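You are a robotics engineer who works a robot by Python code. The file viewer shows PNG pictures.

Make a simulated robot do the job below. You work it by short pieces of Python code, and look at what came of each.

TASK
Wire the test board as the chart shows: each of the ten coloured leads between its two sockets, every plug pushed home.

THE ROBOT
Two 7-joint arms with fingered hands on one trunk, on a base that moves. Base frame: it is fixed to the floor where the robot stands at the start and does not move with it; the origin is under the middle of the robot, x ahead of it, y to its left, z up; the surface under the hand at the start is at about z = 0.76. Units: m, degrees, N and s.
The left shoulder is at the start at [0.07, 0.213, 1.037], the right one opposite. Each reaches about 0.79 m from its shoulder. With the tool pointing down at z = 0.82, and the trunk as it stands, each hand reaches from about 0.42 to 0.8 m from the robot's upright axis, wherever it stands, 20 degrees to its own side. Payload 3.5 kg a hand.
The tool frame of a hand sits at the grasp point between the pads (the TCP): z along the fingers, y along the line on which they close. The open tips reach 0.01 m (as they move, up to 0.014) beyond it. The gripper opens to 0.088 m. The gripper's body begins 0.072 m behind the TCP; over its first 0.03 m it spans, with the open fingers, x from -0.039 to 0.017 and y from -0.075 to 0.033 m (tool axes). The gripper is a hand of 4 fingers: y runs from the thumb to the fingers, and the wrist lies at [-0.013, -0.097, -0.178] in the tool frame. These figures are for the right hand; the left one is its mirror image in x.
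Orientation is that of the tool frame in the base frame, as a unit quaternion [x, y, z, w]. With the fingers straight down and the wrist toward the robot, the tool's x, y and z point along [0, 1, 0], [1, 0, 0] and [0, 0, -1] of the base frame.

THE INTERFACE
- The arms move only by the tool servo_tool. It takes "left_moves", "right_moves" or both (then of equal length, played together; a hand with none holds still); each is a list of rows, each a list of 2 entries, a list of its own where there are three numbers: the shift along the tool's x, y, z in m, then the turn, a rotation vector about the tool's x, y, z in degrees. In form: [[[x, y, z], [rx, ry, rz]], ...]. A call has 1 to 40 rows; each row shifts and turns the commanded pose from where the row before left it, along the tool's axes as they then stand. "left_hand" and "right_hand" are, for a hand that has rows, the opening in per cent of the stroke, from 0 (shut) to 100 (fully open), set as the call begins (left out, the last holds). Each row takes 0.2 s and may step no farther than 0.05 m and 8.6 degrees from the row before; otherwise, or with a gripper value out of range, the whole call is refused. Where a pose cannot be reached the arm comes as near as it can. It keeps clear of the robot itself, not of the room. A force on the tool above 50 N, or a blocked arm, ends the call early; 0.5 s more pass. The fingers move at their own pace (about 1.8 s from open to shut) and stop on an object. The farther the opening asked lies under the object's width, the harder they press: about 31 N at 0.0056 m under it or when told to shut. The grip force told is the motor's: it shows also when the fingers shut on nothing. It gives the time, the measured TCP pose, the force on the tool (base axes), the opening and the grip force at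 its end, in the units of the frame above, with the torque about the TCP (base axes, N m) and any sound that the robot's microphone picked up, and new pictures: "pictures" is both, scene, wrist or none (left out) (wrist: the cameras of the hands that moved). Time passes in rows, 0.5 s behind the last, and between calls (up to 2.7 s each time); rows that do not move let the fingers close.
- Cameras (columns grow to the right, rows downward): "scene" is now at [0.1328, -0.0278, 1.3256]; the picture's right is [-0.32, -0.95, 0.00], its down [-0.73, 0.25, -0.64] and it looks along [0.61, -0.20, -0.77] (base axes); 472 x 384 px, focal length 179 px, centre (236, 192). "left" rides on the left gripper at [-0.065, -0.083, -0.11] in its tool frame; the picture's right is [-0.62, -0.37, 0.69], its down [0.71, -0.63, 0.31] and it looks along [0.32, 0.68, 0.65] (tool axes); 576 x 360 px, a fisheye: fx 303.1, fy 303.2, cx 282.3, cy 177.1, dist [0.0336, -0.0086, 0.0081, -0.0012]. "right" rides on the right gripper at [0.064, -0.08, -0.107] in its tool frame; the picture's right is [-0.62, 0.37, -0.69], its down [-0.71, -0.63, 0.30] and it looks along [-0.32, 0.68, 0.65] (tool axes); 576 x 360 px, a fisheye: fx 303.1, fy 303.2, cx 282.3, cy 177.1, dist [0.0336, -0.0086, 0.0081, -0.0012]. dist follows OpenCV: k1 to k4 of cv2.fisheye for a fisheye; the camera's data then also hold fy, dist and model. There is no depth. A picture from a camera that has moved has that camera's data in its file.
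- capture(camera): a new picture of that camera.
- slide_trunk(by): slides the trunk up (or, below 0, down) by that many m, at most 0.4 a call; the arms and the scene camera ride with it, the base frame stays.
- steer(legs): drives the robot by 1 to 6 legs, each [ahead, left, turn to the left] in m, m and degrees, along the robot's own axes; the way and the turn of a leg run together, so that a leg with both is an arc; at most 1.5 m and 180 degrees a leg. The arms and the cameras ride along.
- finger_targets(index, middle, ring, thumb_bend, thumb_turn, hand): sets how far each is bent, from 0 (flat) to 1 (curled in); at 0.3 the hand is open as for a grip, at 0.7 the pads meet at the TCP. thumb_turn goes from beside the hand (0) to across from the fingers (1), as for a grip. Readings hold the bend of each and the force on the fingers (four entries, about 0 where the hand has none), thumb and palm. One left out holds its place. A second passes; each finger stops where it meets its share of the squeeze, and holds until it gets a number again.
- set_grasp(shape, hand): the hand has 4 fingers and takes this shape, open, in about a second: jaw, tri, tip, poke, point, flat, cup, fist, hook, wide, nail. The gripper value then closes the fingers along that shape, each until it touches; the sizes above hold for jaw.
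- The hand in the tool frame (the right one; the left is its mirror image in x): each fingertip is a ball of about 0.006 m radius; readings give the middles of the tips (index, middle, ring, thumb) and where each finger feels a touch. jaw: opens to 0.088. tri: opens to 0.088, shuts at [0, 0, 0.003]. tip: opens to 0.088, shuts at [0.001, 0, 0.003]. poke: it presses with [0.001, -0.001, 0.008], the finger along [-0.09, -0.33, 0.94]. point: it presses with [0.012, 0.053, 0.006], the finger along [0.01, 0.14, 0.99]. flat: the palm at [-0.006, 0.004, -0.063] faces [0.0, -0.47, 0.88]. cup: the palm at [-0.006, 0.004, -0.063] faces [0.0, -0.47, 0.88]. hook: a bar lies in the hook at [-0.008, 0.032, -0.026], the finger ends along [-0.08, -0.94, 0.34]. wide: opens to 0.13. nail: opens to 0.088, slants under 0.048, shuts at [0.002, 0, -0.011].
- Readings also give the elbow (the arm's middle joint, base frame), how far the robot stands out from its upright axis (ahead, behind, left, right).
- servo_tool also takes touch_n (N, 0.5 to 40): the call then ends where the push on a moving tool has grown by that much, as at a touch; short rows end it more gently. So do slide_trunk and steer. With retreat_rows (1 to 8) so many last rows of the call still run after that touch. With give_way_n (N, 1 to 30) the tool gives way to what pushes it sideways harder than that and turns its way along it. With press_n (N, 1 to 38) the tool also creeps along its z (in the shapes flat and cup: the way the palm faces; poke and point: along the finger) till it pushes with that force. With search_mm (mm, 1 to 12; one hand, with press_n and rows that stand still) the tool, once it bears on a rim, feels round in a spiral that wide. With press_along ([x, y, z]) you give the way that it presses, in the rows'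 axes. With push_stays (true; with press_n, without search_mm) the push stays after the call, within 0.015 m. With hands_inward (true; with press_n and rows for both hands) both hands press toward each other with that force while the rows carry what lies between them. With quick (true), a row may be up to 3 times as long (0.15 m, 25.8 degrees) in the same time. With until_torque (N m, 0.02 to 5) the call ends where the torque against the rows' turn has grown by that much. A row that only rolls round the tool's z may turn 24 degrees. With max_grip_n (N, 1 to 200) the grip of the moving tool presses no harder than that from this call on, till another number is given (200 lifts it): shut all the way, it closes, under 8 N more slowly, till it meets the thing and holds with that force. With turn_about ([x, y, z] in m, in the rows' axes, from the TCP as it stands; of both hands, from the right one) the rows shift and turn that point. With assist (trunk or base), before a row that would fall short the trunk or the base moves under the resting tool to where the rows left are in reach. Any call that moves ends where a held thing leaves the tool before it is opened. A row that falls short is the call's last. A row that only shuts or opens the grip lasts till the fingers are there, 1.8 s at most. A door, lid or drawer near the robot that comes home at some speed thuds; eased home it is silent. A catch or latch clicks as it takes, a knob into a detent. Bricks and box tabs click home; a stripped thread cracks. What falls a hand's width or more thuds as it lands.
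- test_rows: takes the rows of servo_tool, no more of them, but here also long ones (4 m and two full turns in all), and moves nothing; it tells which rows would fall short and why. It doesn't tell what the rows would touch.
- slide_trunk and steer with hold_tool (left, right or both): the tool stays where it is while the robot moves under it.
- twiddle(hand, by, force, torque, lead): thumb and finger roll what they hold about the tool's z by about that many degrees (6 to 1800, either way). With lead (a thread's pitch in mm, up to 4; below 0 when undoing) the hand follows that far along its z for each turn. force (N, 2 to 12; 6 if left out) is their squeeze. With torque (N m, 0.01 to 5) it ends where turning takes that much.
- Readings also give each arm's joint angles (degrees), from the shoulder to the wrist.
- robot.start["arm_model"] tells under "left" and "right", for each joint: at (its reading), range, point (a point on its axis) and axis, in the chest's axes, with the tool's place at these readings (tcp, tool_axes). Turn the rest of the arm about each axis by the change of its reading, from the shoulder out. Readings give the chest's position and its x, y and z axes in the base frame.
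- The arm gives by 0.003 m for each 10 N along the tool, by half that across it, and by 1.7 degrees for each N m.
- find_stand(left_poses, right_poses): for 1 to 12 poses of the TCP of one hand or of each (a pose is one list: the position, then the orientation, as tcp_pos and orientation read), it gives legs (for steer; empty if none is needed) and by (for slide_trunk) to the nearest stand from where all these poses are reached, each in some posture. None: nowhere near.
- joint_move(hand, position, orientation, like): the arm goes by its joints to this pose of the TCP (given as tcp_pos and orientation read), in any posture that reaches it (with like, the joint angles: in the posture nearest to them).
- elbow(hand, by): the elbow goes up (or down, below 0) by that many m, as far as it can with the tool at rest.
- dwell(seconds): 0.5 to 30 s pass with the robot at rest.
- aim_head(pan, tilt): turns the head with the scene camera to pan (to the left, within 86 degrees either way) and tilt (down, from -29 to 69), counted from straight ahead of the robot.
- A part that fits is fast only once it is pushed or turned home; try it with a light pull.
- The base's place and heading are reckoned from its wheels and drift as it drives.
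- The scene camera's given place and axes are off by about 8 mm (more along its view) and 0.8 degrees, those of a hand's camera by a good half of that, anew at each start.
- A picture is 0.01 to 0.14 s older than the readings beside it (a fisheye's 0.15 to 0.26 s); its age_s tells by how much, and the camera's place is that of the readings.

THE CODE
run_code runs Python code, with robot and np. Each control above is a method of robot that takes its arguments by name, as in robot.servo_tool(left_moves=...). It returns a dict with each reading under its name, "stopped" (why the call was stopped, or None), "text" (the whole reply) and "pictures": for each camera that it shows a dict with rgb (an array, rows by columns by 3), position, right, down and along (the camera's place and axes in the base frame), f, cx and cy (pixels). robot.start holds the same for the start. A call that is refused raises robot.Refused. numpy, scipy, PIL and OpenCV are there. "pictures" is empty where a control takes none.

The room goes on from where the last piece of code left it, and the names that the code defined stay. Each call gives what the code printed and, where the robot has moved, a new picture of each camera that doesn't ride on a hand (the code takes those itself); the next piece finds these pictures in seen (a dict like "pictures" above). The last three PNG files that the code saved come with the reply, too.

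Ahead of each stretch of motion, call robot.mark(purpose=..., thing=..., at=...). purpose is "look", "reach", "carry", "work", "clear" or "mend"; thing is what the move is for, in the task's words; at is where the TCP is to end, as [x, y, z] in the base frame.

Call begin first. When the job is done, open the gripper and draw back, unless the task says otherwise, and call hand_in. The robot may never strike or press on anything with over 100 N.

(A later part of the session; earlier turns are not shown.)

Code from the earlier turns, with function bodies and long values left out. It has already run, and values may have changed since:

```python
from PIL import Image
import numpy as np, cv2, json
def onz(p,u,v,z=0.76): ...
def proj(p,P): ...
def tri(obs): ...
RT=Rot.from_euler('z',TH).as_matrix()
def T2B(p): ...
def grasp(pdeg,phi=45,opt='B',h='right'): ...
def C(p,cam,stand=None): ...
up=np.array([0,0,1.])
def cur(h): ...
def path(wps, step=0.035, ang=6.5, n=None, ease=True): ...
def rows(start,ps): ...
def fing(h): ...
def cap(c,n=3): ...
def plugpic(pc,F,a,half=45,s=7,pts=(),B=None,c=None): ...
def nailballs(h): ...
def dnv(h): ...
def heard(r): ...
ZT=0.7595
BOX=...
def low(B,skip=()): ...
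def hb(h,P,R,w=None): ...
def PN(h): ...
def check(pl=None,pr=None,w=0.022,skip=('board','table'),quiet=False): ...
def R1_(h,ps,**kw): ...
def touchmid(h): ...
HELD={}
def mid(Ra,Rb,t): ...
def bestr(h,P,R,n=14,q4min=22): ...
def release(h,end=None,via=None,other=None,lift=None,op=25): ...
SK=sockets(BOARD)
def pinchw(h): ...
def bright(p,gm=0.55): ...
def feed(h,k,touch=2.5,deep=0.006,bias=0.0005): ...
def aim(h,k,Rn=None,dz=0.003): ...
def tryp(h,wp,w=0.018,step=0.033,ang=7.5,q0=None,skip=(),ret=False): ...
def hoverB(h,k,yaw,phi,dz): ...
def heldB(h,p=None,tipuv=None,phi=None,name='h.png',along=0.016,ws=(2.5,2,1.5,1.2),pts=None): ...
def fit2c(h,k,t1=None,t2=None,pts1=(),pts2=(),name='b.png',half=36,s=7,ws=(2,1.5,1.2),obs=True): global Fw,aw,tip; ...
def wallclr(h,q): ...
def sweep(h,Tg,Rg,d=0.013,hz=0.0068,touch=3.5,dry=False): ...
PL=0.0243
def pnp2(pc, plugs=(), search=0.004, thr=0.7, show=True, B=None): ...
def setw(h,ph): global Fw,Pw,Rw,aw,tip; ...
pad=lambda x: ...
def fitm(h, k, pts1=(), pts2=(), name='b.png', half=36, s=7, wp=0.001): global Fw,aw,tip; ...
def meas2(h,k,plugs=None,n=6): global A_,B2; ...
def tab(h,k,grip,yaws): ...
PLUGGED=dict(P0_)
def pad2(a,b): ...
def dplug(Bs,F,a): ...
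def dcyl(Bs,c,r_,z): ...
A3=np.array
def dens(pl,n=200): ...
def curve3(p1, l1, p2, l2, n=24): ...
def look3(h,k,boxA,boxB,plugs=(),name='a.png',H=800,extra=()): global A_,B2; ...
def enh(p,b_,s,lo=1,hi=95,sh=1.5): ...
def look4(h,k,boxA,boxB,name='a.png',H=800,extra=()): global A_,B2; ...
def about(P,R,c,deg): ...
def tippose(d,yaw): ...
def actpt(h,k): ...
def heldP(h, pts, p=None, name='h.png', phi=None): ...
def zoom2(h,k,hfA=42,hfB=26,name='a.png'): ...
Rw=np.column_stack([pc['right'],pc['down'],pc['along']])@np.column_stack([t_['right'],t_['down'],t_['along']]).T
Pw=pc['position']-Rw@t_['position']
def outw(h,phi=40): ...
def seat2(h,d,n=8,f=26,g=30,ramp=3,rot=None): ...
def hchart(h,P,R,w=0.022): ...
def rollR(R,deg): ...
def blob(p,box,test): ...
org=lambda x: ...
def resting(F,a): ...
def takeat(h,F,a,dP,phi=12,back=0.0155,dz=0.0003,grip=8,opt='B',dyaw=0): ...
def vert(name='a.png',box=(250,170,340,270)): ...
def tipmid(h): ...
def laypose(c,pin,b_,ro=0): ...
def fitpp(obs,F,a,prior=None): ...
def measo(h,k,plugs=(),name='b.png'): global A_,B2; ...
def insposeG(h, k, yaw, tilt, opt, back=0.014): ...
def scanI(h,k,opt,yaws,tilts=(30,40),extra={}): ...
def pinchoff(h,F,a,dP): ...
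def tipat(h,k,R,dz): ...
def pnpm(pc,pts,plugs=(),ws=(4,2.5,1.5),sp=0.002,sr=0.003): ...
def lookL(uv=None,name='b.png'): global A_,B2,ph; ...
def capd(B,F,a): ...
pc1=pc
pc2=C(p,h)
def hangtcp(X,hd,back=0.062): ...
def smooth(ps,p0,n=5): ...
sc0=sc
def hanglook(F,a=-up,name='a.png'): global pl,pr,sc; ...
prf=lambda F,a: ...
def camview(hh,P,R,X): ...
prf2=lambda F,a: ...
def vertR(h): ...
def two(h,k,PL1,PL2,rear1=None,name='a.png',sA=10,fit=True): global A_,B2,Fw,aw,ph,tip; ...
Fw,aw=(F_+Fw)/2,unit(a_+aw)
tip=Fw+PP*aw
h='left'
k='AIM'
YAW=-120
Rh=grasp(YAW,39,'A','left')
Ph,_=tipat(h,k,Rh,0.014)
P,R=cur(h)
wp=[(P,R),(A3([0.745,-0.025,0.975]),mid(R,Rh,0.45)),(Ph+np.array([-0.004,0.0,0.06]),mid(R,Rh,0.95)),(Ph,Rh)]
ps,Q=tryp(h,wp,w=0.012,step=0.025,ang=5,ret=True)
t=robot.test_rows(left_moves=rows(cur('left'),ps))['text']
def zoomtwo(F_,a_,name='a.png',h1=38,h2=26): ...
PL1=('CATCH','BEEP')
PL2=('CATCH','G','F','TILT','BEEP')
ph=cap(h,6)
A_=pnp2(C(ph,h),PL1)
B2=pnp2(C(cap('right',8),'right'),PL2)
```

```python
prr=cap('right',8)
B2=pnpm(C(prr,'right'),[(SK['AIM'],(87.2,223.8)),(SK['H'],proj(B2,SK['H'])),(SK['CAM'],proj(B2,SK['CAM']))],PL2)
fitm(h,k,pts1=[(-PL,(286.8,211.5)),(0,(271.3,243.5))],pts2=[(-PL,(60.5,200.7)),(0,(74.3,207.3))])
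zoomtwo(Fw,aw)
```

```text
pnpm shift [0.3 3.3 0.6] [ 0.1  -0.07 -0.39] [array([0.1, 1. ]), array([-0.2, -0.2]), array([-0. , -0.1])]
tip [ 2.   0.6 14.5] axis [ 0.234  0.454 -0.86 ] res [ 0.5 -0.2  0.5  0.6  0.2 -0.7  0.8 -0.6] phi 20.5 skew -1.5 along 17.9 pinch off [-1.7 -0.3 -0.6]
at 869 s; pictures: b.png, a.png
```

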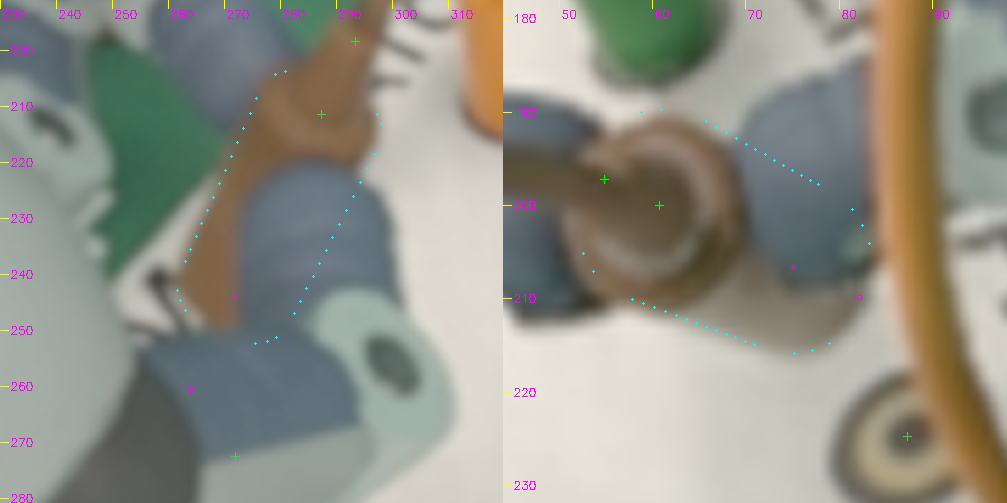

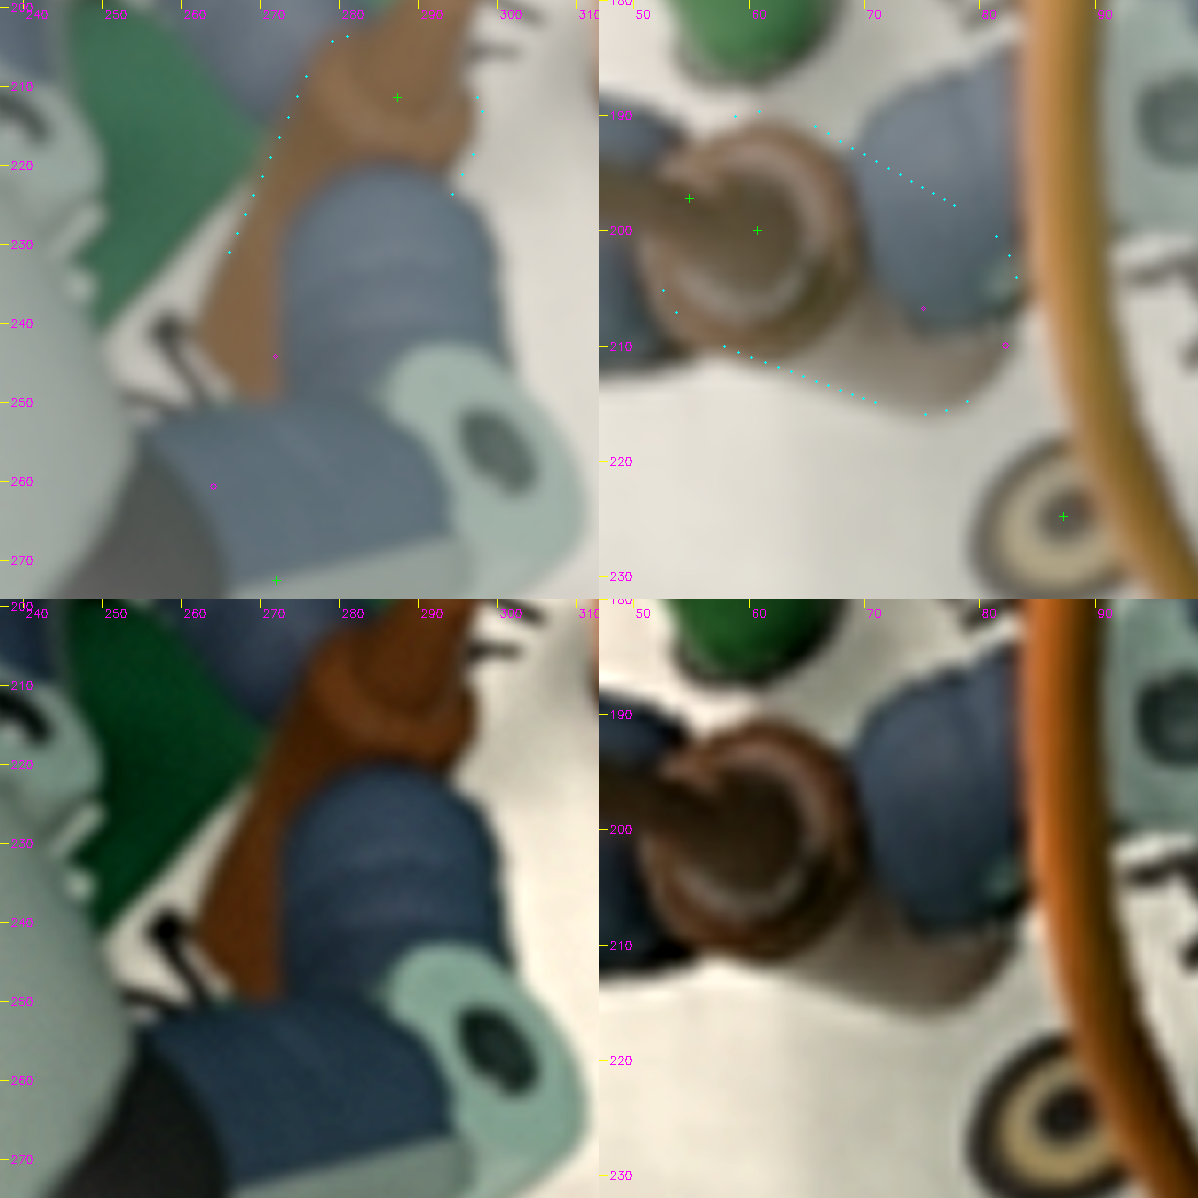

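```python
ps=aim(h,k); Qs=check(pl=ps,w=0.012)
robot.mark(purpose='work',thing='brown lead plug into AIM',at=list(T2B(insposeG(h,k,YAW,29,'B',0.017)[0])))
r=R1_(h,ps); fing(h)
def lookAIM(name='a.png'):
    global ph,A_,B2
    ph=cap(h,6); A_=pnp2(C(ph,h),PL1); setw(h,ph); B2=pnp2(C(cap('right',8),'right'),PL2)
    print('pred tip',np.round((tip-SK[k])*1e3,1),np.round(aw,3),'hole px',np.round(proj(B2,SK[k]),1),'pinch',np.round((pinchw(h)-SK[k])*1e3,1)); zoomtwo(Fw,aw,name)
lookAIM()
```

```text
left 6 rows; near: {'sAIM': 0.007, 'E': 0.012} end q [ 59.  13.  74.  75.   7.   9. -60.] 
arm gap 0.093
t 870.7 stopped None base [0.3113, 0.0254, -18.6] chest [0.3176, 0.0203, 1.2622]
left T [ 0.7289 -0.0439  0.8185] F [0.3, 0.1, -0.1] w 0.0062 gf 5.4 q [59.2, 13.7, 73.6, 76.6, 7.2, 9.8, -59.4] elbT [0.624 0.351 1.104]
  err left [0.2 2.2 1.2] [0.  0.1 0.2]
left ff [4.9, 0.0, 0.1, 0.1, 4.9, 0.0] tips [-0.0028, 0.0076, -0.0097] [-0.003, -0.0117, -0.0129] ['left_touch: [[-0.0033, 0.0039, -0.0093], -, -, [-0.0022, -0.0063, -0.0094]]']
pnp2 ['H'] [-3.1  0.7 -0.6] [-0.04 -0.11 -0.01]
pose diff [ 1.9  3.2 -0.3]
pnp2 ['H', 'CAM'] [-1.6 -2.1  0.3] [ 0.16 -0.2  -0.06]
pred tip [0.9 1.6 3.8] [ 0.233  0.455 -0.86 ] hole px [ 88.3 226.1] pinch [ -4.7 -12.6  32.1]
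at 871 s; pictures: scene, a.png
```

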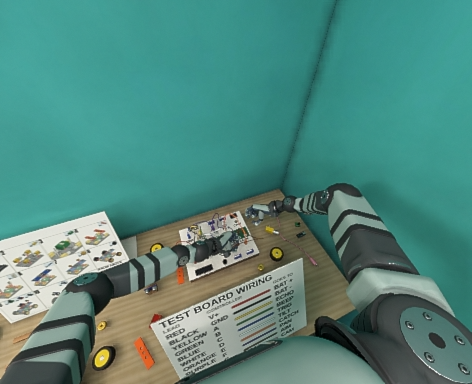

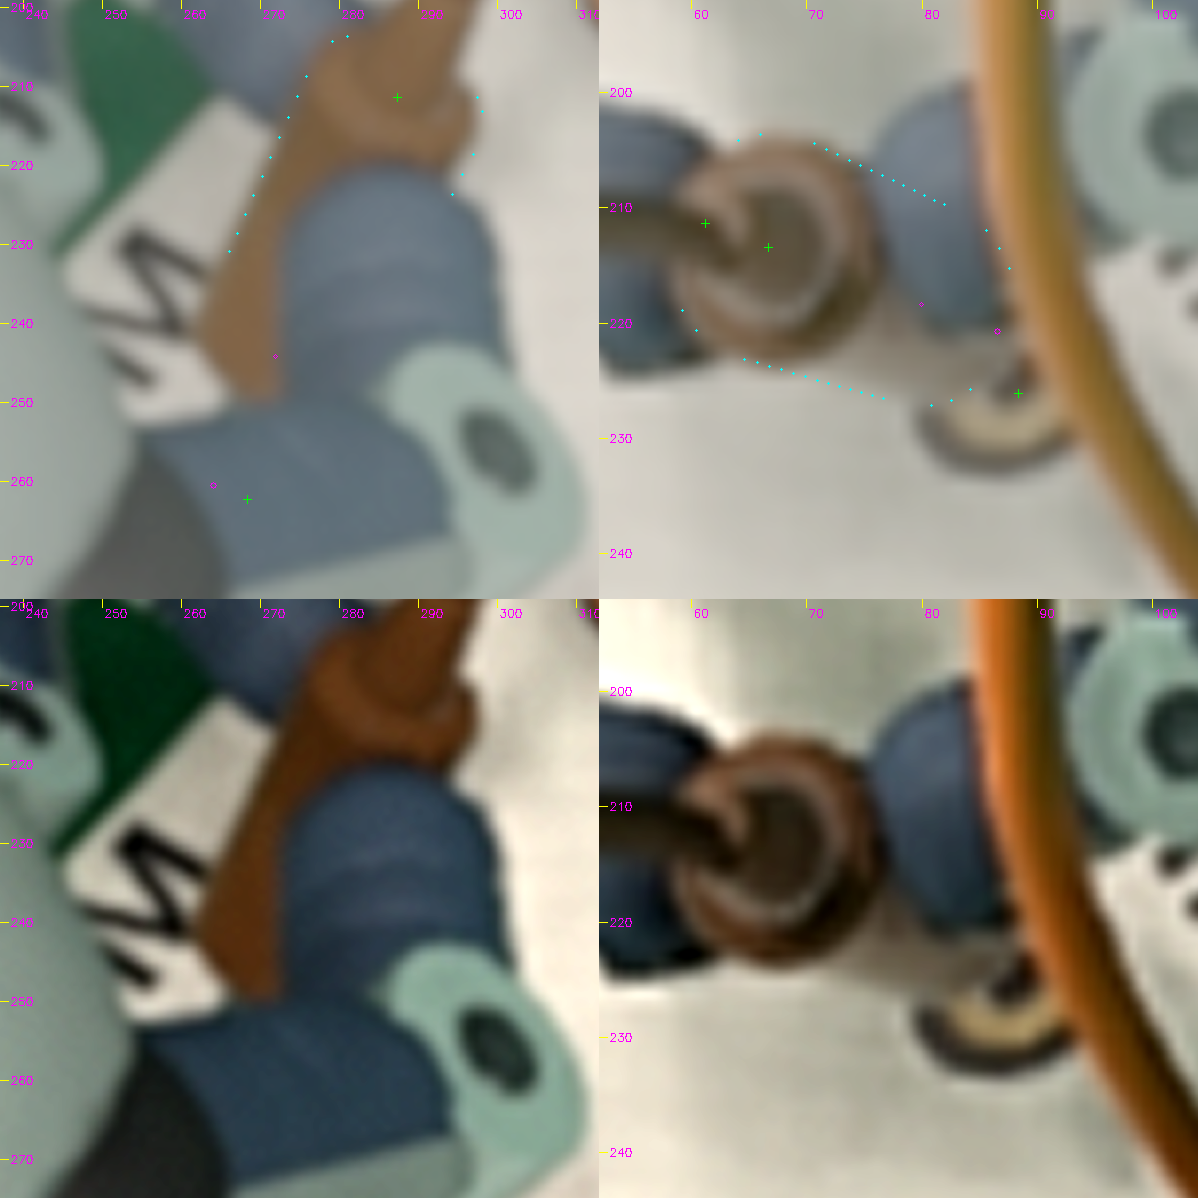

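```python
dpx=np.array([87.5,224.5])-proj(B2,SK[k]); sh=-(dpx[0]*B2['right']+dpx[1]*B2['down'])*np.linalg.norm(SK[k]-B2['position'])/303
B2=dict(B2); B2['position']=B2['position']+sh; print(proj(B2,SK[k]))
fitm(h,k,pts1=[(-PL,(286.8,211.5)),(0,(271.3,243.5))],pts2=[(-PL,(67.2,213.8)),(0,(79.8,218.6))])
```

```text
[ 87.53901414 224.33372425]
tip [1.3 1.2 2.7] axis [ 0.232  0.458 -0.858] res [ 0.7  0.   0.8  0.6  0.4 -1.1  0.8 -1. ] phi 20.3 skew -1.6 along 18.6 pinch off [-1.6 -1.3 -1.1]
at 871 s; pictures: b.png
```

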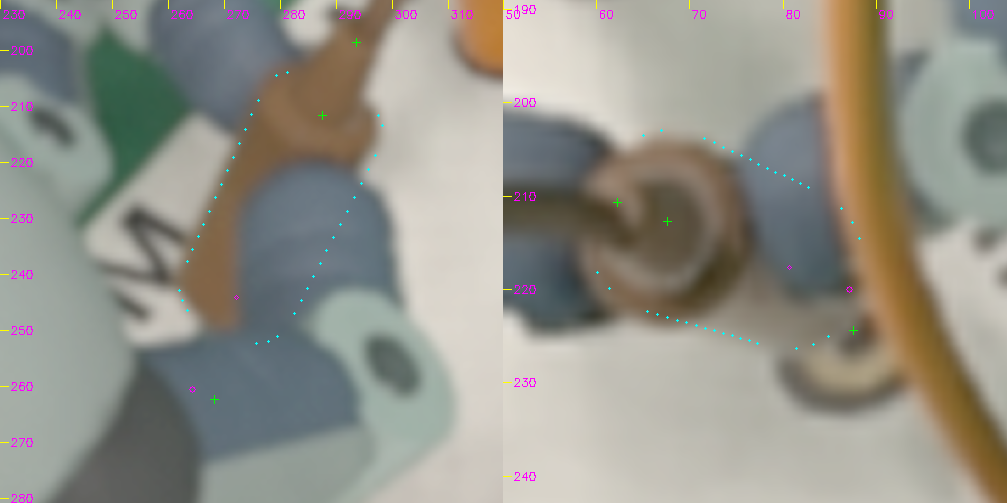

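```python
tip=SK[k]+np.array([0.0009,0.0006,0.0026])
feed(h,k,touch=2,deep=0.005)
lookAIM()
```

```text
t 872.8 stopped stopped in row 8 (left hand): the force on the tool changed by as much as was asked; the commanded pose now lies on the row's line, as far along as the tool got base [0.3113, 0.0254, -18.6] chest [0.3173, 0.0203, 1.2622]
left T [ 0.7271 -0.0431  0.8143] F [-1.1, -0.2, 0.9] w 0.006 gf 7.8 q [59.0, 13.6, 73.3, 76.1, 6.7, 9.4, -59.6] elbT [0.619 0.348 1.102]
  err left [-1.1  0.8  2.8] [0. 0. 0.]
tip rel socket mm [-0.9  1.3 -1.6] F [-1.1, -0.2, 0.9]
left ff [6.2, 0.0, 0.1, 0.0, 6.5, 0.0] tips [-0.0041, 0.0075, -0.01] [-0.003, -0.0118, -0.011] ['left_touch: [[-0.0027, 0.0044, -0.0102], -, -, [-0.0021, -0.0062, -0.0094]]']
pnp2 ['H'] [-2.9  1.1 -0.4] [-0.06 -0.1  -0.01]
pose diff [ 2.7  3.8 -0.9]
pnp2 ['H', 'CAM'] [-0.4 -2.5 -0.1] [ 0.06 -0.46 -0.08]
pred tip [ 0.4  2.5 -2. ] [ 0.231  0.458 -0.858] hole px [ 88.8 225.6] pinch [ -5.7 -11.6  27.3]
at 873 s; pictures: scene, a.png
```

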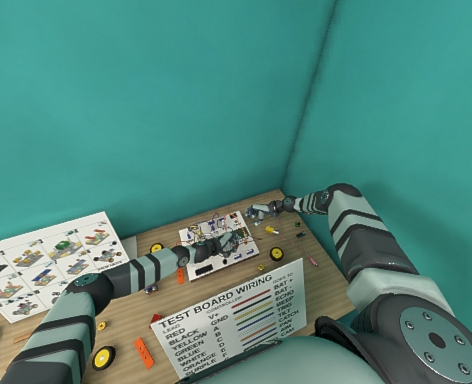

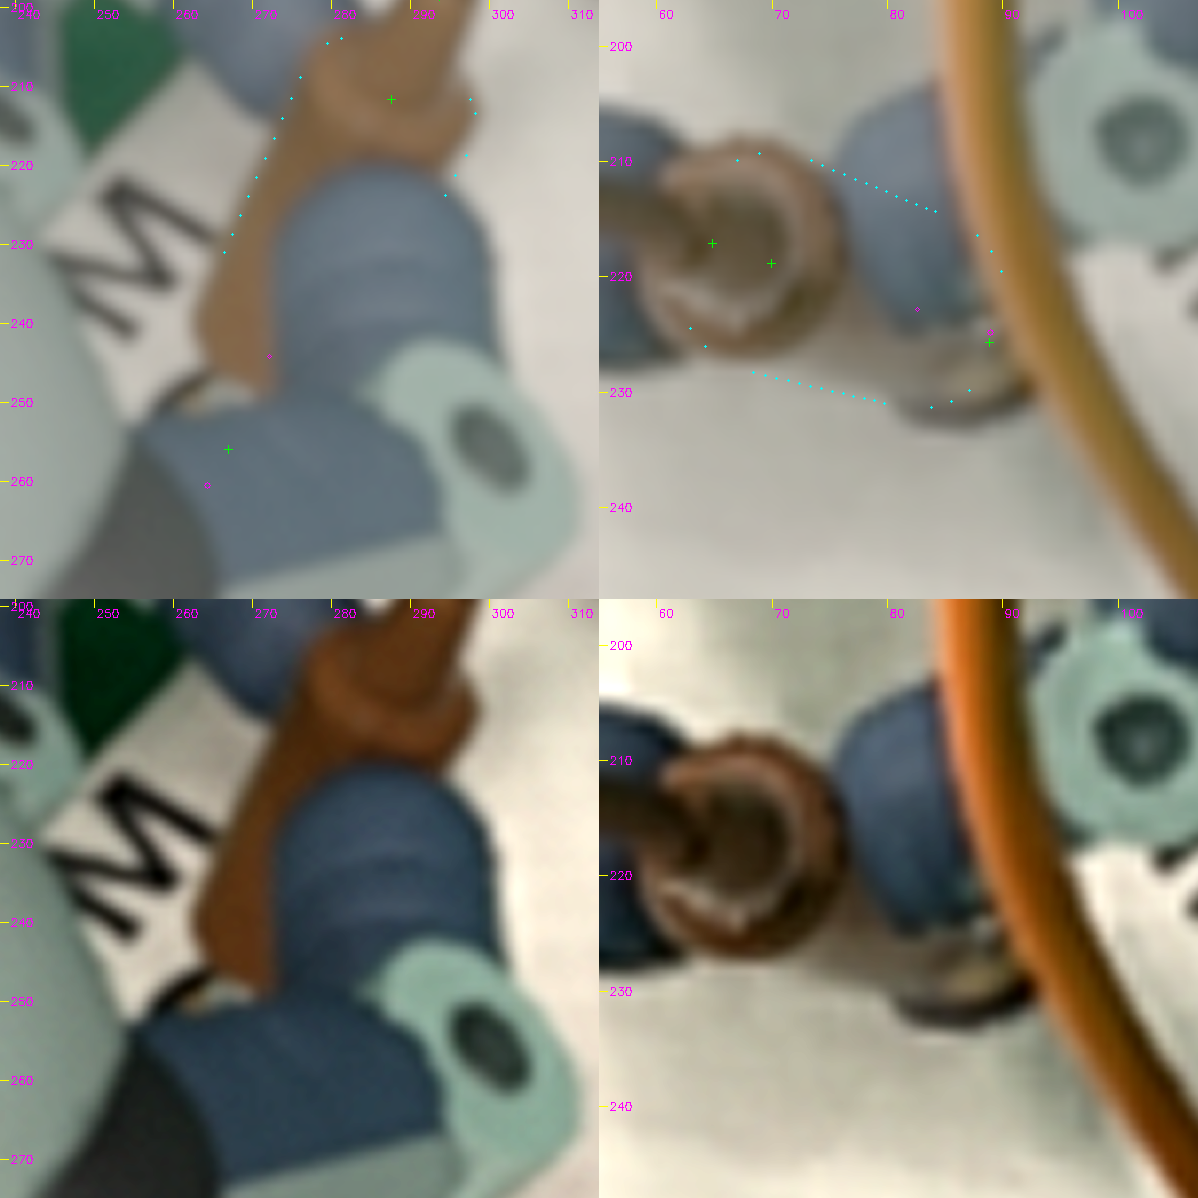

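```python
def uprightd(h,d,Rn=None,f=3,n=None,**kw):
    P,R=cur(h); c=PN(h); Rn=R if Rn is None else Rn; d=np.array(d); n=n or int(max(3,np.ceil(np.linalg.norm(d)/0.0016))); ps=[(P,R)]
    for i in range(1,n+1):
        Ri=mid(R,Rn,i/n); ps.append((P+R@c+d*i/n-Ri@c,Ri))
    r=R1_(h,ps+[ps[-1]]*2,press_n=f,press_along=dnv(h),**kw); fing(h); print(heard(r),'mean F (T)',np.round(RT.T@np.array(r[h+'_mean force']),1),'pinch moved',np.round((cur(h)[0]+cur(h)[1]@c-P-R@c)*1e3,1),'outw',outw(h) if touchmid(h) is not None else None); return r
r=uprightd(h,(0.0070,0.0138,0),grasp(YAW,31,'A','left'),f=3)
def lookAIM2(name='a.png',zn=0.011):
    global ph,A_,B2
    ph=cap(h,6); A_=pnp2(C(ph,h),PL1); setw(h,ph); B2=pnp2(C(cap('right',8),'right'),PL2)
    print('hole px',np.round(proj(B2,SK[k]),1),'pinch',np.round((pinchw(h)-SK[k])*1e3,1) if touchmid(h) is not None else None,'tipmid',tipmid(h)); zoomtwo(SK[k]+zn*up,-up,name,h2=34)
lookAIM2()
```

```text
t 875.8 stopped None base [0.3114, 0.0254, -18.6] chest [0.3175, 0.0203, 1.2622]
left T [ 0.7361 -0.0279  0.8141] F [1.1, -1.2, 0.7] w 0.0058 gf 6.3 q [62.4, 14.1, 71.5, 79.6, 10.4, 16.4, -59.6] elbT [0.63  0.352 1.118]
  err left [1.3 0.2 0.4] [-0.2  0.2  0.2]
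left ff [6.0, 0.0, 0.0, 0.0, 5.1, 0.0] tips [-0.0036, 0.0064, -0.0105] [-0.003, -0.0121, -0.011] ['left_touch: [[-0.0025, 0.0037, -0.0087], -, -, [-0.0041, -0.0072, -0.0118]]']
[] mean F (T) [-0.2 -1.   0.8] pinch moved [ 8.3 14.1  0.4] outw [ 0.3 -0.4]
pnp2 ['H', 'CAM'] [-1.1  1.2  0.2] [-0.15 -0.53 -0.16]
pose diff [ 1.5  3.5 -0.5]
pnp2 ['H', 'CAM'] [-1.1 -2.   0.7] [ 0.15 -0.32 -0.07]
hole px [ 88.  225.9] pinch [ 0.6  2.5 28.4] tipmid [-2.6 -1.3 28.6]
at 876 s; pictures: scene, a.png
```

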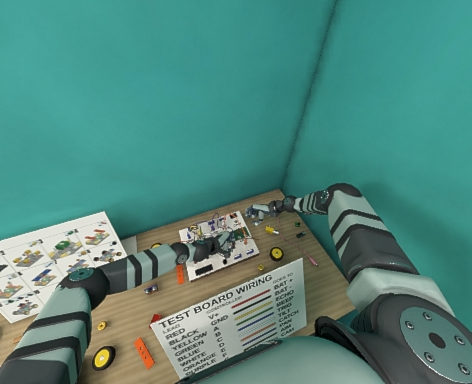

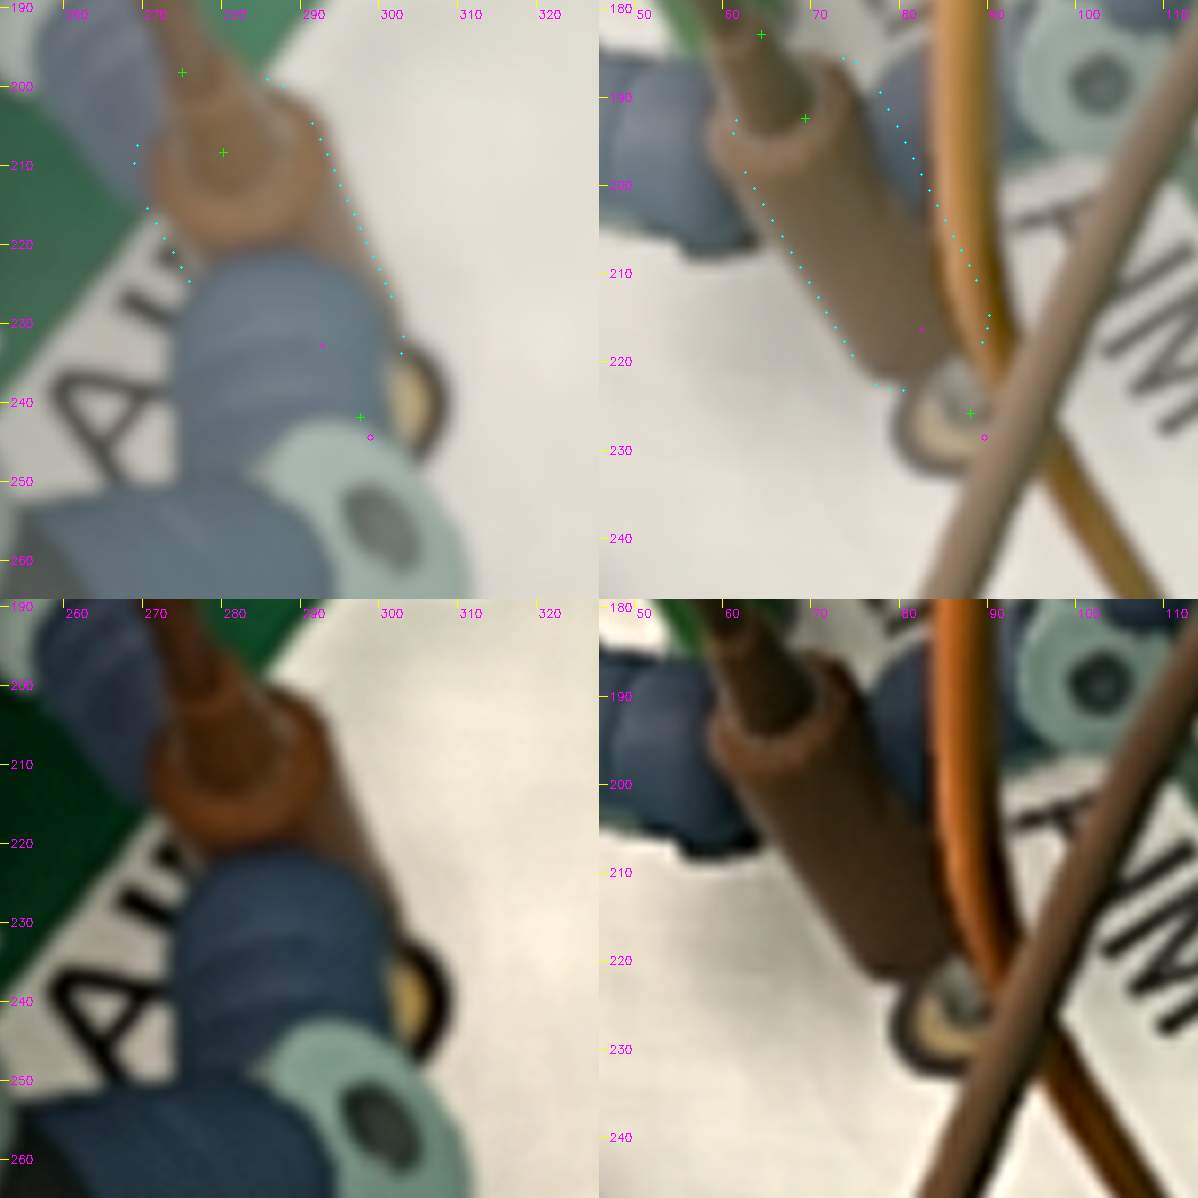

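```python
P,R=cur(h)
r=R1_(h,[(P+np.array([0.0003,0,0]),R)]*6,left_hand=0,max_grip_n=25,press_n=5,press_along=dnv(h)); fing(h); print(heard(r),'moved',np.round((cur(h)[0]-P)*1e3,1),'mean F (T)',np.round(RT.T@np.array(r[h+'_mean force']),1),'outw',outw(h))
lookAIM2(zn=0.009)
```

```text
t 877.5 stopped None base [0.3113, 0.0254, -18.6] chest [0.3175, 0.0202, 1.2622]
left T [ 0.7362 -0.0279  0.811 ] F [1.5, -2.0, 2.3] w 0.0043 gf 25.7 q [62.0, 13.6, 71.2, 78.6, 9.9, 16.0, -59.9] elbT [0.628 0.348 1.115]
  err left [-0.2  0.  -3.1] [0. 0. 0.]
left ff [22.3, 0.0, 0.1, 0.0, 20.2, 0.0] tips [-0.0027, 0.0076, -0.0102] [-0.0031, -0.011, -0.0105] ['left_touch: [[-0.0023, 0.0038, -0.0061], -, -, [-0.0026, -0.0073, -0.007]]']
[] moved [ 0.1  0.  -3.1] mean F (T) [ 0.8 -0.5  2.4] outw [ 1.6 -3.5]
pnp2 ['H', 'CAM'] [-0.6  1.6  0.6] [-0.16 -0.58 -0.09]
pose diff [ 1.8  3.3 -1.5]
pnp2 ['H', 'CAM'] [-1.5 -2.   0.8] [ 0.17 -0.27 -0.06]
hole px [ 88.  225.8] pinch [ 1.3  1.6 22.2] tipmid [-2.8  0.4 24. ]
at 878 s; pictures: scene, a.png
```

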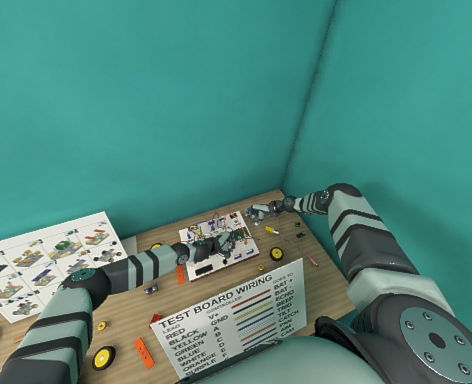

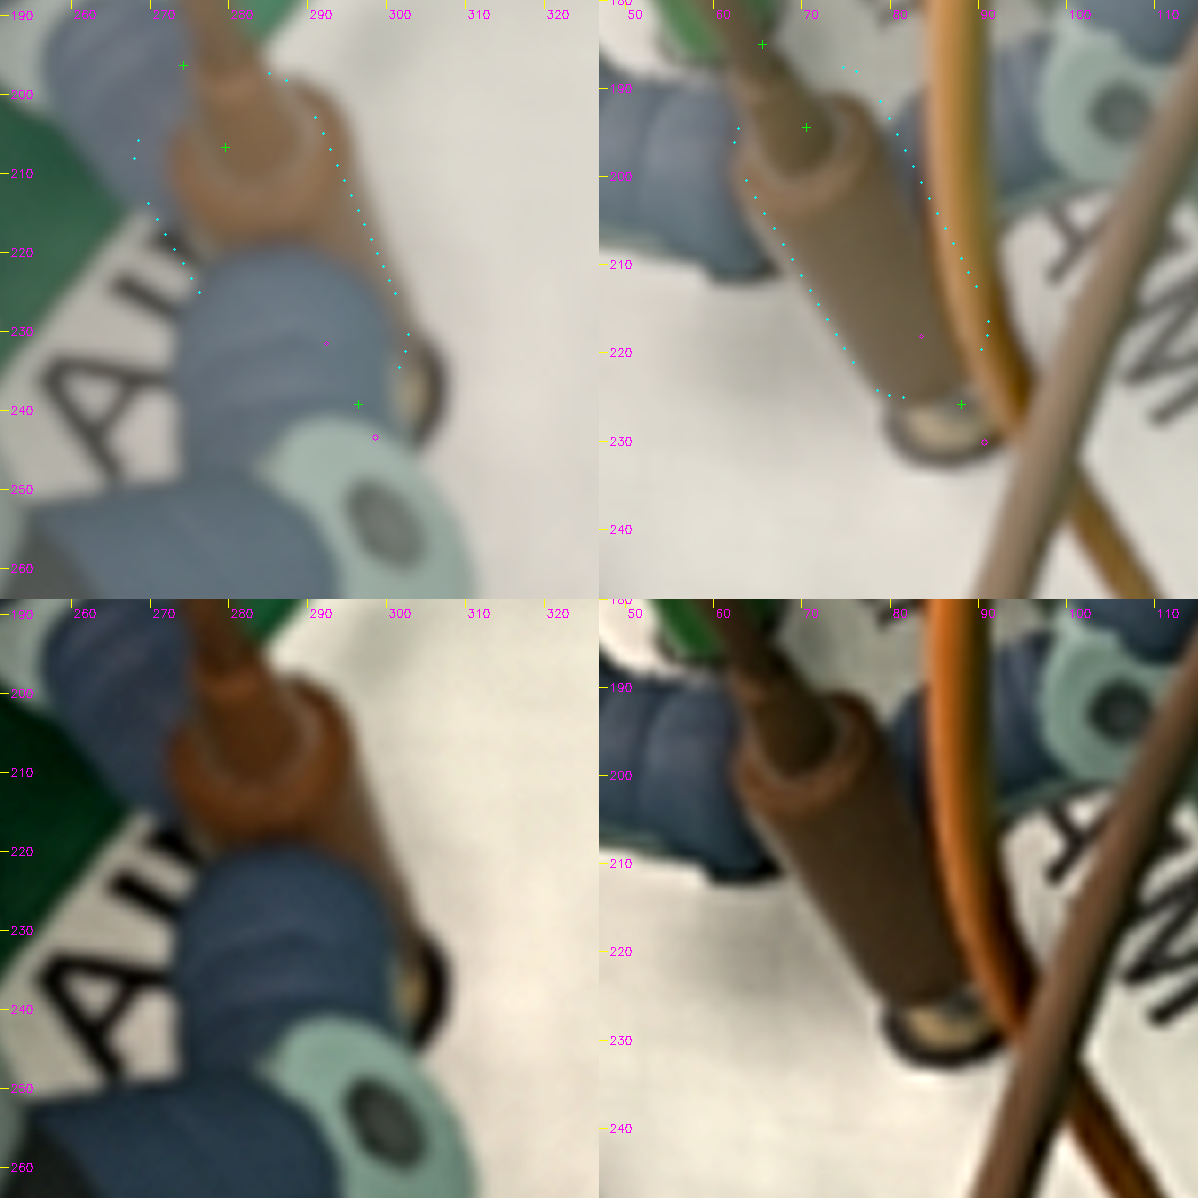

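```python
r=seat2(h,(-0.0014,0,0),n=7,f=22,g=30,rot=grasp(YAW,29.5,'A','left'))
lookAIM2(zn=0.0005)
```

```text
t 879.3 stopped None base [0.3113, 0.0254, -18.6] chest [0.3153, 0.0247, 1.2615]
left T [ 0.739  -0.027   0.8029] F [1.7, 4.9, 22.1] w 0.0052 gf 30.5 q [61.5, 12.5, 69.9, 76.5, 8.3, 16.2, -61.1] elbT [0.629 0.346 1.112]
  err left [ 4.   0.6 -8. ] [-0.9 -0.7  0.2]
left ff [30.4, 0.1, 0.0, 0.0, 33.2, 0.0] tips [-0.0027, 0.0076, -0.0102] [-0.0037, -0.0103, -0.0124] ['left_touch: [[-0.0031, 0.0039, -0.0052], -, -, [-0.0049, -0.0069, -0.0065]]']
['heard: snap'] moved mm [ 2.8  0.9 -8.1] F (T) [ 0.3  5.2 22.1] outw [ 3.4 -4.3]
pnp2 ['H', 'CAM'] [-0.2  1.9  0.1] [-0.2  -0.47 -0.11]
pose diff [ 0.5  3.2 -2. ]
pnp2 ['H', 'CAM'] [-1.6 -2.2  0.9] [ 0.26 -0.17 -0.06]
hole px [ 90.4 226.6] pinch [ 2.4  1.5 14.2] tipmid [-4.2  1.4 16.4]
at 879 s; pictures: scene, a.png
```

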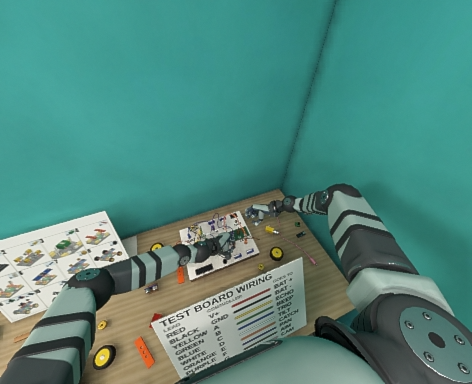

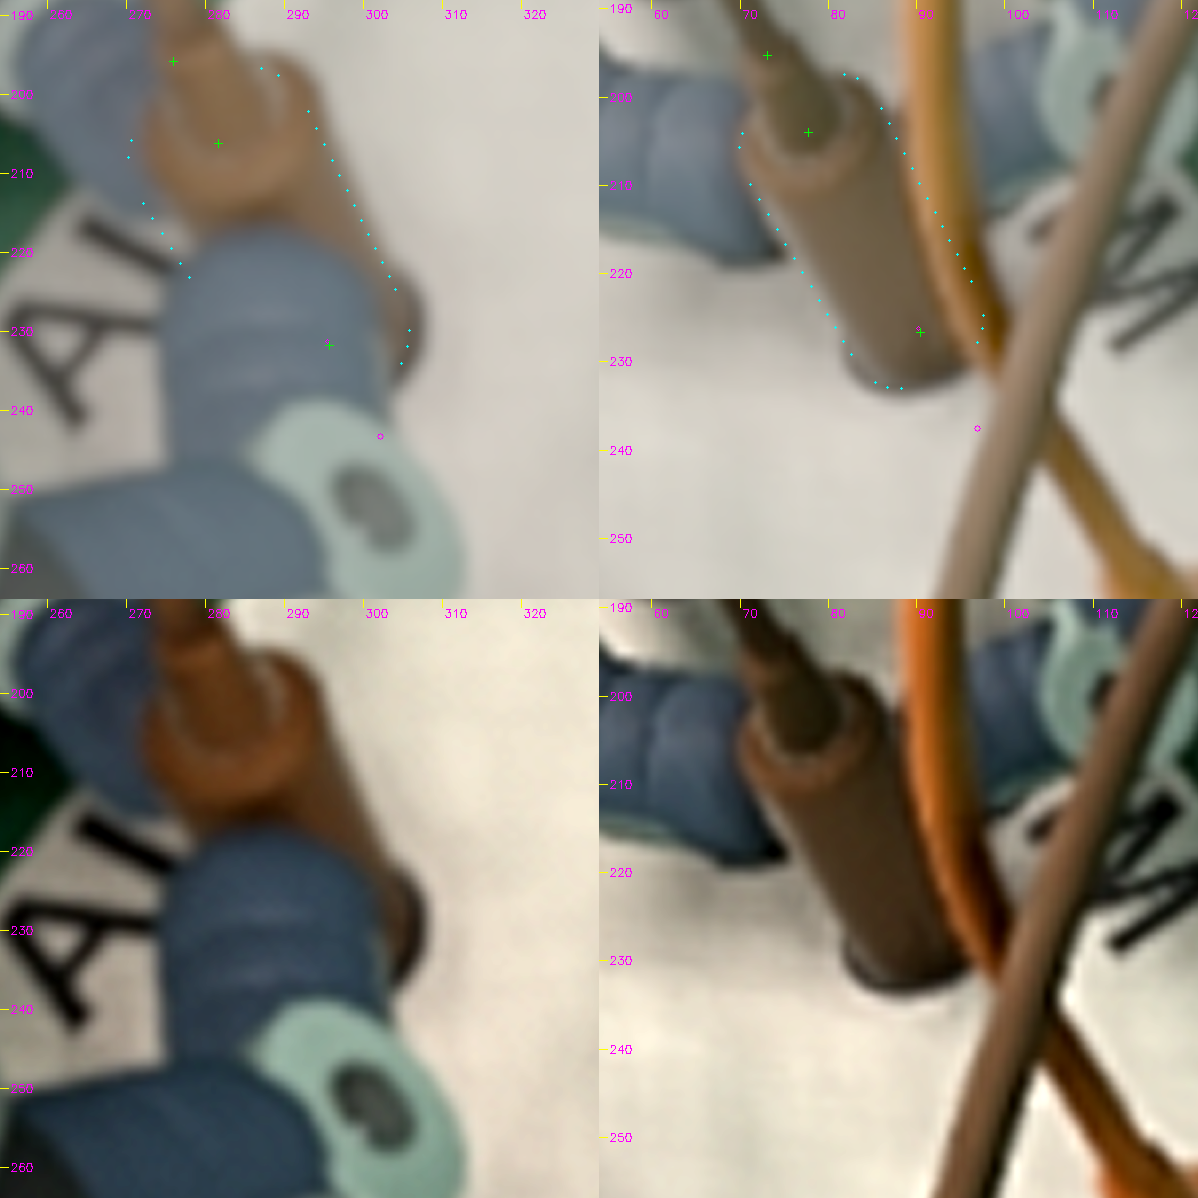

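```python
PLUGGED['AIM']='brown'
sc=C(cap('scene',8),'scene')
for uv in ((154,312.8),(161.5,314.5),(149,327.5),(150.5,322)): print(uv,np.round(onz(sc,*uv,0.775),3))
# original pose, from the two close pictures
pts={'term top near-left':((339.5,10.5),(247,10.5)),'term top near-right':((346,28.5),(251,30)),'term top far-right':((320.5,49.5),(238.5,55)),'term top far-left':((316,33.5),(234.5,38)),'term base near-right':((365.5,29),(278,30)),'pcb bottom near-right':((382,29),(299,28.5)),'pcb top far-right':((336,53),(260,57)),'pin tip':((391,24),(314,21.5))}
for n_,(u1,u2) in pts.items():
    X,e=tri([(pc1,*u1),(pc2,*u2)]); print(n_,np.round(X,4),round((X[2]-ZT)*1e3,1),e)
for uv in ((147.5,319),(159.3,314),(159,305.5),(148,310.3)): print('orig',uv,np.round(onz(sc0,*uv,0.772),4))
```

```text
(154, 312.8) [0.618 0.323 0.775]
(161.5, 314.5) [0.603 0.298 0.775]
(149, 327.5) [0.58  0.343 0.775]
(150.5, 322) [0.594 0.337 0.775]
term top near-left [0.6156 0.3338 0.7806] 21.1 [array([0., 0.]), array([-0. , -0.1])]
term top near-right [0.614 0.342 0.781] 21.5 [array([-0. , -0.4]), array([0.1, 0.5])]
term top far-right [0.6358 0.3422 0.7812] 21.7 [array([0. , 0.1]), array([-0. , -0.1])]
term top far-left [0.6358 0.3348 0.7816] 22.1 [array([0. , 0.4]), array([-0.1, -0.5])]
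term base near-right [0.6145 0.3421 0.7719] 12.4 [array([0. , 0.3]), array([-0. , -0.3])]
pcb bottom near-right [0.6128 0.3427 0.7652] 5.7 [array([0. , 0.2]), array([-0. , -0.3])]
pcb top far-right [0.6391 0.3429 0.772 ] 12.5 [array([-0. , -0.1]), array([0. , 0.1])]
pin tip [0.6142 0.3395 0.7584] -1.1 [array([0. , 0.2]), array([-0. , -0.2])]
orig (147.5, 319) [0.6084 0.3441 0.772 ]
orig (159.3, 314) [0.6083 0.304  0.772 ]
orig (159, 305.5) [0.6352 0.3022 0.772 ]
orig (148, 310.3) [0.6344 0.3406 0.772 ]
at 879 s; pictures: none, as the robot has not moved
```

```python
BOX['redmod']=(0.565,0.62,0.29,0.35,0.785)
XM=A3([0.592,0.32,0.772]); P,R=cur('left')
for Pp,hd,ti in (((0.625,0.375,0.86),50,-5),((0.62,0.37,0.85),58,-10),((0.61,0.37,0.86),30,0),((0.63,0.36,0.85),60,-20)):
    Rl=grasp(hd,ti,'B','left'); b=bestr('left',A3(Pp),Rl,n=5); print(Pp,hd,ti,camview('left',A3(Pp),Rl,XM),np.round(b[0],3),b[1] if b[1] is None else np.round(b[1]),hchart('left',A3(Pp),Rl))
RL=grasp(55,-8,'B','left'); PLk=A3([0.615,0.36,0.85])
wp=[(P+0.01*up,R),(P-0.012*R[:,2]+0.026*up,R),(P+np.array([0.002,0.025,0.10]),R),(A3([0.72,0.13,0.975]),mid(R,RL,0.35)),(A3([0.665,0.30,0.94]),mid(R,RL,0.8)),(PLk,RL)]
ps,Q=tryp('left',wp,ret=True); print(np.round(Q[::2]))
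```

```text
(0.625, 0.375, 0.86) 50 -5 (array([417., 187.]), 0.231, array([0.518, 0.389, 0.979])) 0.148 [  48.   88.   85.  124.   13.   10. -111.] (0.116, 12)
(0.62, 0.37, 0.85) 58 -10 (array([408., 204.]), 0.223, array([0.518, 0.378, 0.974])) 0.146 [103.  36. -22. 121. -55.  17. -84.] (0.105, 12)
(0.61, 0.37, 0.86) 30 0 (array([382., 178.]), 0.239, array([0.505, 0.415, 0.974])) 0.145 [  44.   88.   91.  123.   20.    3. -128.] (0.097, 29)
(0.63, 0.36, 0.85) 60 -20 (array([404., 239.]), 0.224, array([0.539, 0.384, 0.98 ])) 0.157 [ 48.  85.  83. 117.  10.   0. -95.] (0.111, 12)
18 rows {'chart': 0.057} {'E': 0.013, 'AIM': 0.008} end [  70.   86.   57.  125.    6.   13. -106.] lim [83. 37. 70. 12. 51. 93. 66.] dq 8 
[[  65.   14.   72.   81.   12.   18.  -59.]
 [  72.   21.   75.   94.   20.   21.  -53.]
 [  78.   29.   77.  105.   27.   22.  -49.]
 [  84.   40.   77.  117.   32.   21.  -48.]
 [  87.   52.   75.  124.   33.   20.  -54.]
 [  87.   65.   73.  129.   32.   17.  -64.]
 [  85.   77.   70.  131.   30.   15.  -77.]
 [  81.   85.   66.  131.   25.   14.  -89.]
 [  72.   86.   59.  126.   10.   13. -104.]]
at 879 s; pictures: none, as the robot has not moved
```

```python
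h='left'
ps=release(h,end=(PLk,RL),via=wp[2:5],lift=0.008)
P,R=cur(h)
ps=[(P+0.001*up,R),(P+0.002*up,R)]+path([(P+0.002*up,R),(P-0.012*R[:,2]+0.016*up,R)]+wp[2:],step=0.03,ang=7)
t=robot.test_rows(left_moves=rows(cur('left'),ps))['text']; print(len(ps),t[:22]); Qs=check(pl=ps,w=0.018)
if t.startswith('every'):
    r=R1_(h,ps[:7],left_hand=21); fing(h)
    robot.mark(purpose='mend',thing='tipped red module',at=list(T2B(PLk)))
    r=R1_(h,ps[7:]+[ps[-1]],left_hand=50)
    pm1=C(cap('left',6),'left'); c=np.round(proj(pm1,XM))
    Image.fromarray(enh(pm1,(c[0]-55,c[1]-55,c[0]+55,c[1]+55),9,sh=0.7,hi=99)).save('a.png')
    pr=C(cap('right',4),'right'); Image.fromarray(np.vstack([enh(pm1,(0,0,576,360),2,sh=0.5,hi=99),enh(pr,(0,0,576,360),2,sh=0.5,hi=99)])).save('b.png')
```

```text
t 880.0 stopped None base [0.3113, 0.0253, -18.6] chest [0.3162, 0.0227, 1.2622]
left T [ 0.739  -0.0266  0.8033] F [2.6, 1.2, 8.2] w 0.0039 gf 29.9 q [61.9, 12.7, 69.8, 77.4, 8.8, 17.0, -60.6] elbT [0.63  0.344 1.116]
  err left [-0.   0.4 -7.6] [0.4 0.2 0. ]
left ff [28.3, 0.0, 0.1, 0.0, 27.0, 0.0] tips [-0.0027, 0.0076, -0.0102] [-0.0033, -0.0109, -0.0106] ['left_touch: [[-0.0043, 0.0055, -0.0051], -, -, [-0.0046, -0.0069, -0.0057]]']
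22 every row is in reach

left 22 rows; near: {'sAIM': 0.005, 'D': 0.006, 'E': 0.005, 'F': 0.01, 'AIM': 0.002} end q [  70.   86.   57.  124.    6.   13. -107.] 
arm gap 0.104
t 882.0 stopped None base [0.3113, 0.0254, -18.6] chest [0.317, 0.0211, 1.263]
left T [0.7323 0.0107 0.9204] F [-0.3, 0.4, 0.8] w 0.0192 gf 0.1 q [76.0, 25.2, 75.8, 102.9, 24.5, 24.0, -49.9] elbT [0.648 0.406 1.19 ]
  err left [-6.9 -4.9 -3.8] [ 0.5  0.1 -0.3]
left ff [0.0, 0.0, 0.0, 0.1, 0.1, 0.0] tips [-0.0017, 0.0157, -0.0101] [-0.0025, -0.0155, -0.012] []
t 886.2 stopped None base [0.3113, 0.0254, -18.6] chest [0.3161, 0.0234, 1.2638]
left T [0.6176 0.3627 0.8511] F [0.8, -0.6, -1.1] w 0.0437 gf 0.0 q [73.4, 86.3, 54.0, 124.2, 6.6, 12.3, -106.2] elbT [0.425 0.61  1.235]
  err left [2.6 2.7 1.1] [0.  0.5 0.1]
at 886 s; pictures: scene, a.png, b.png
```

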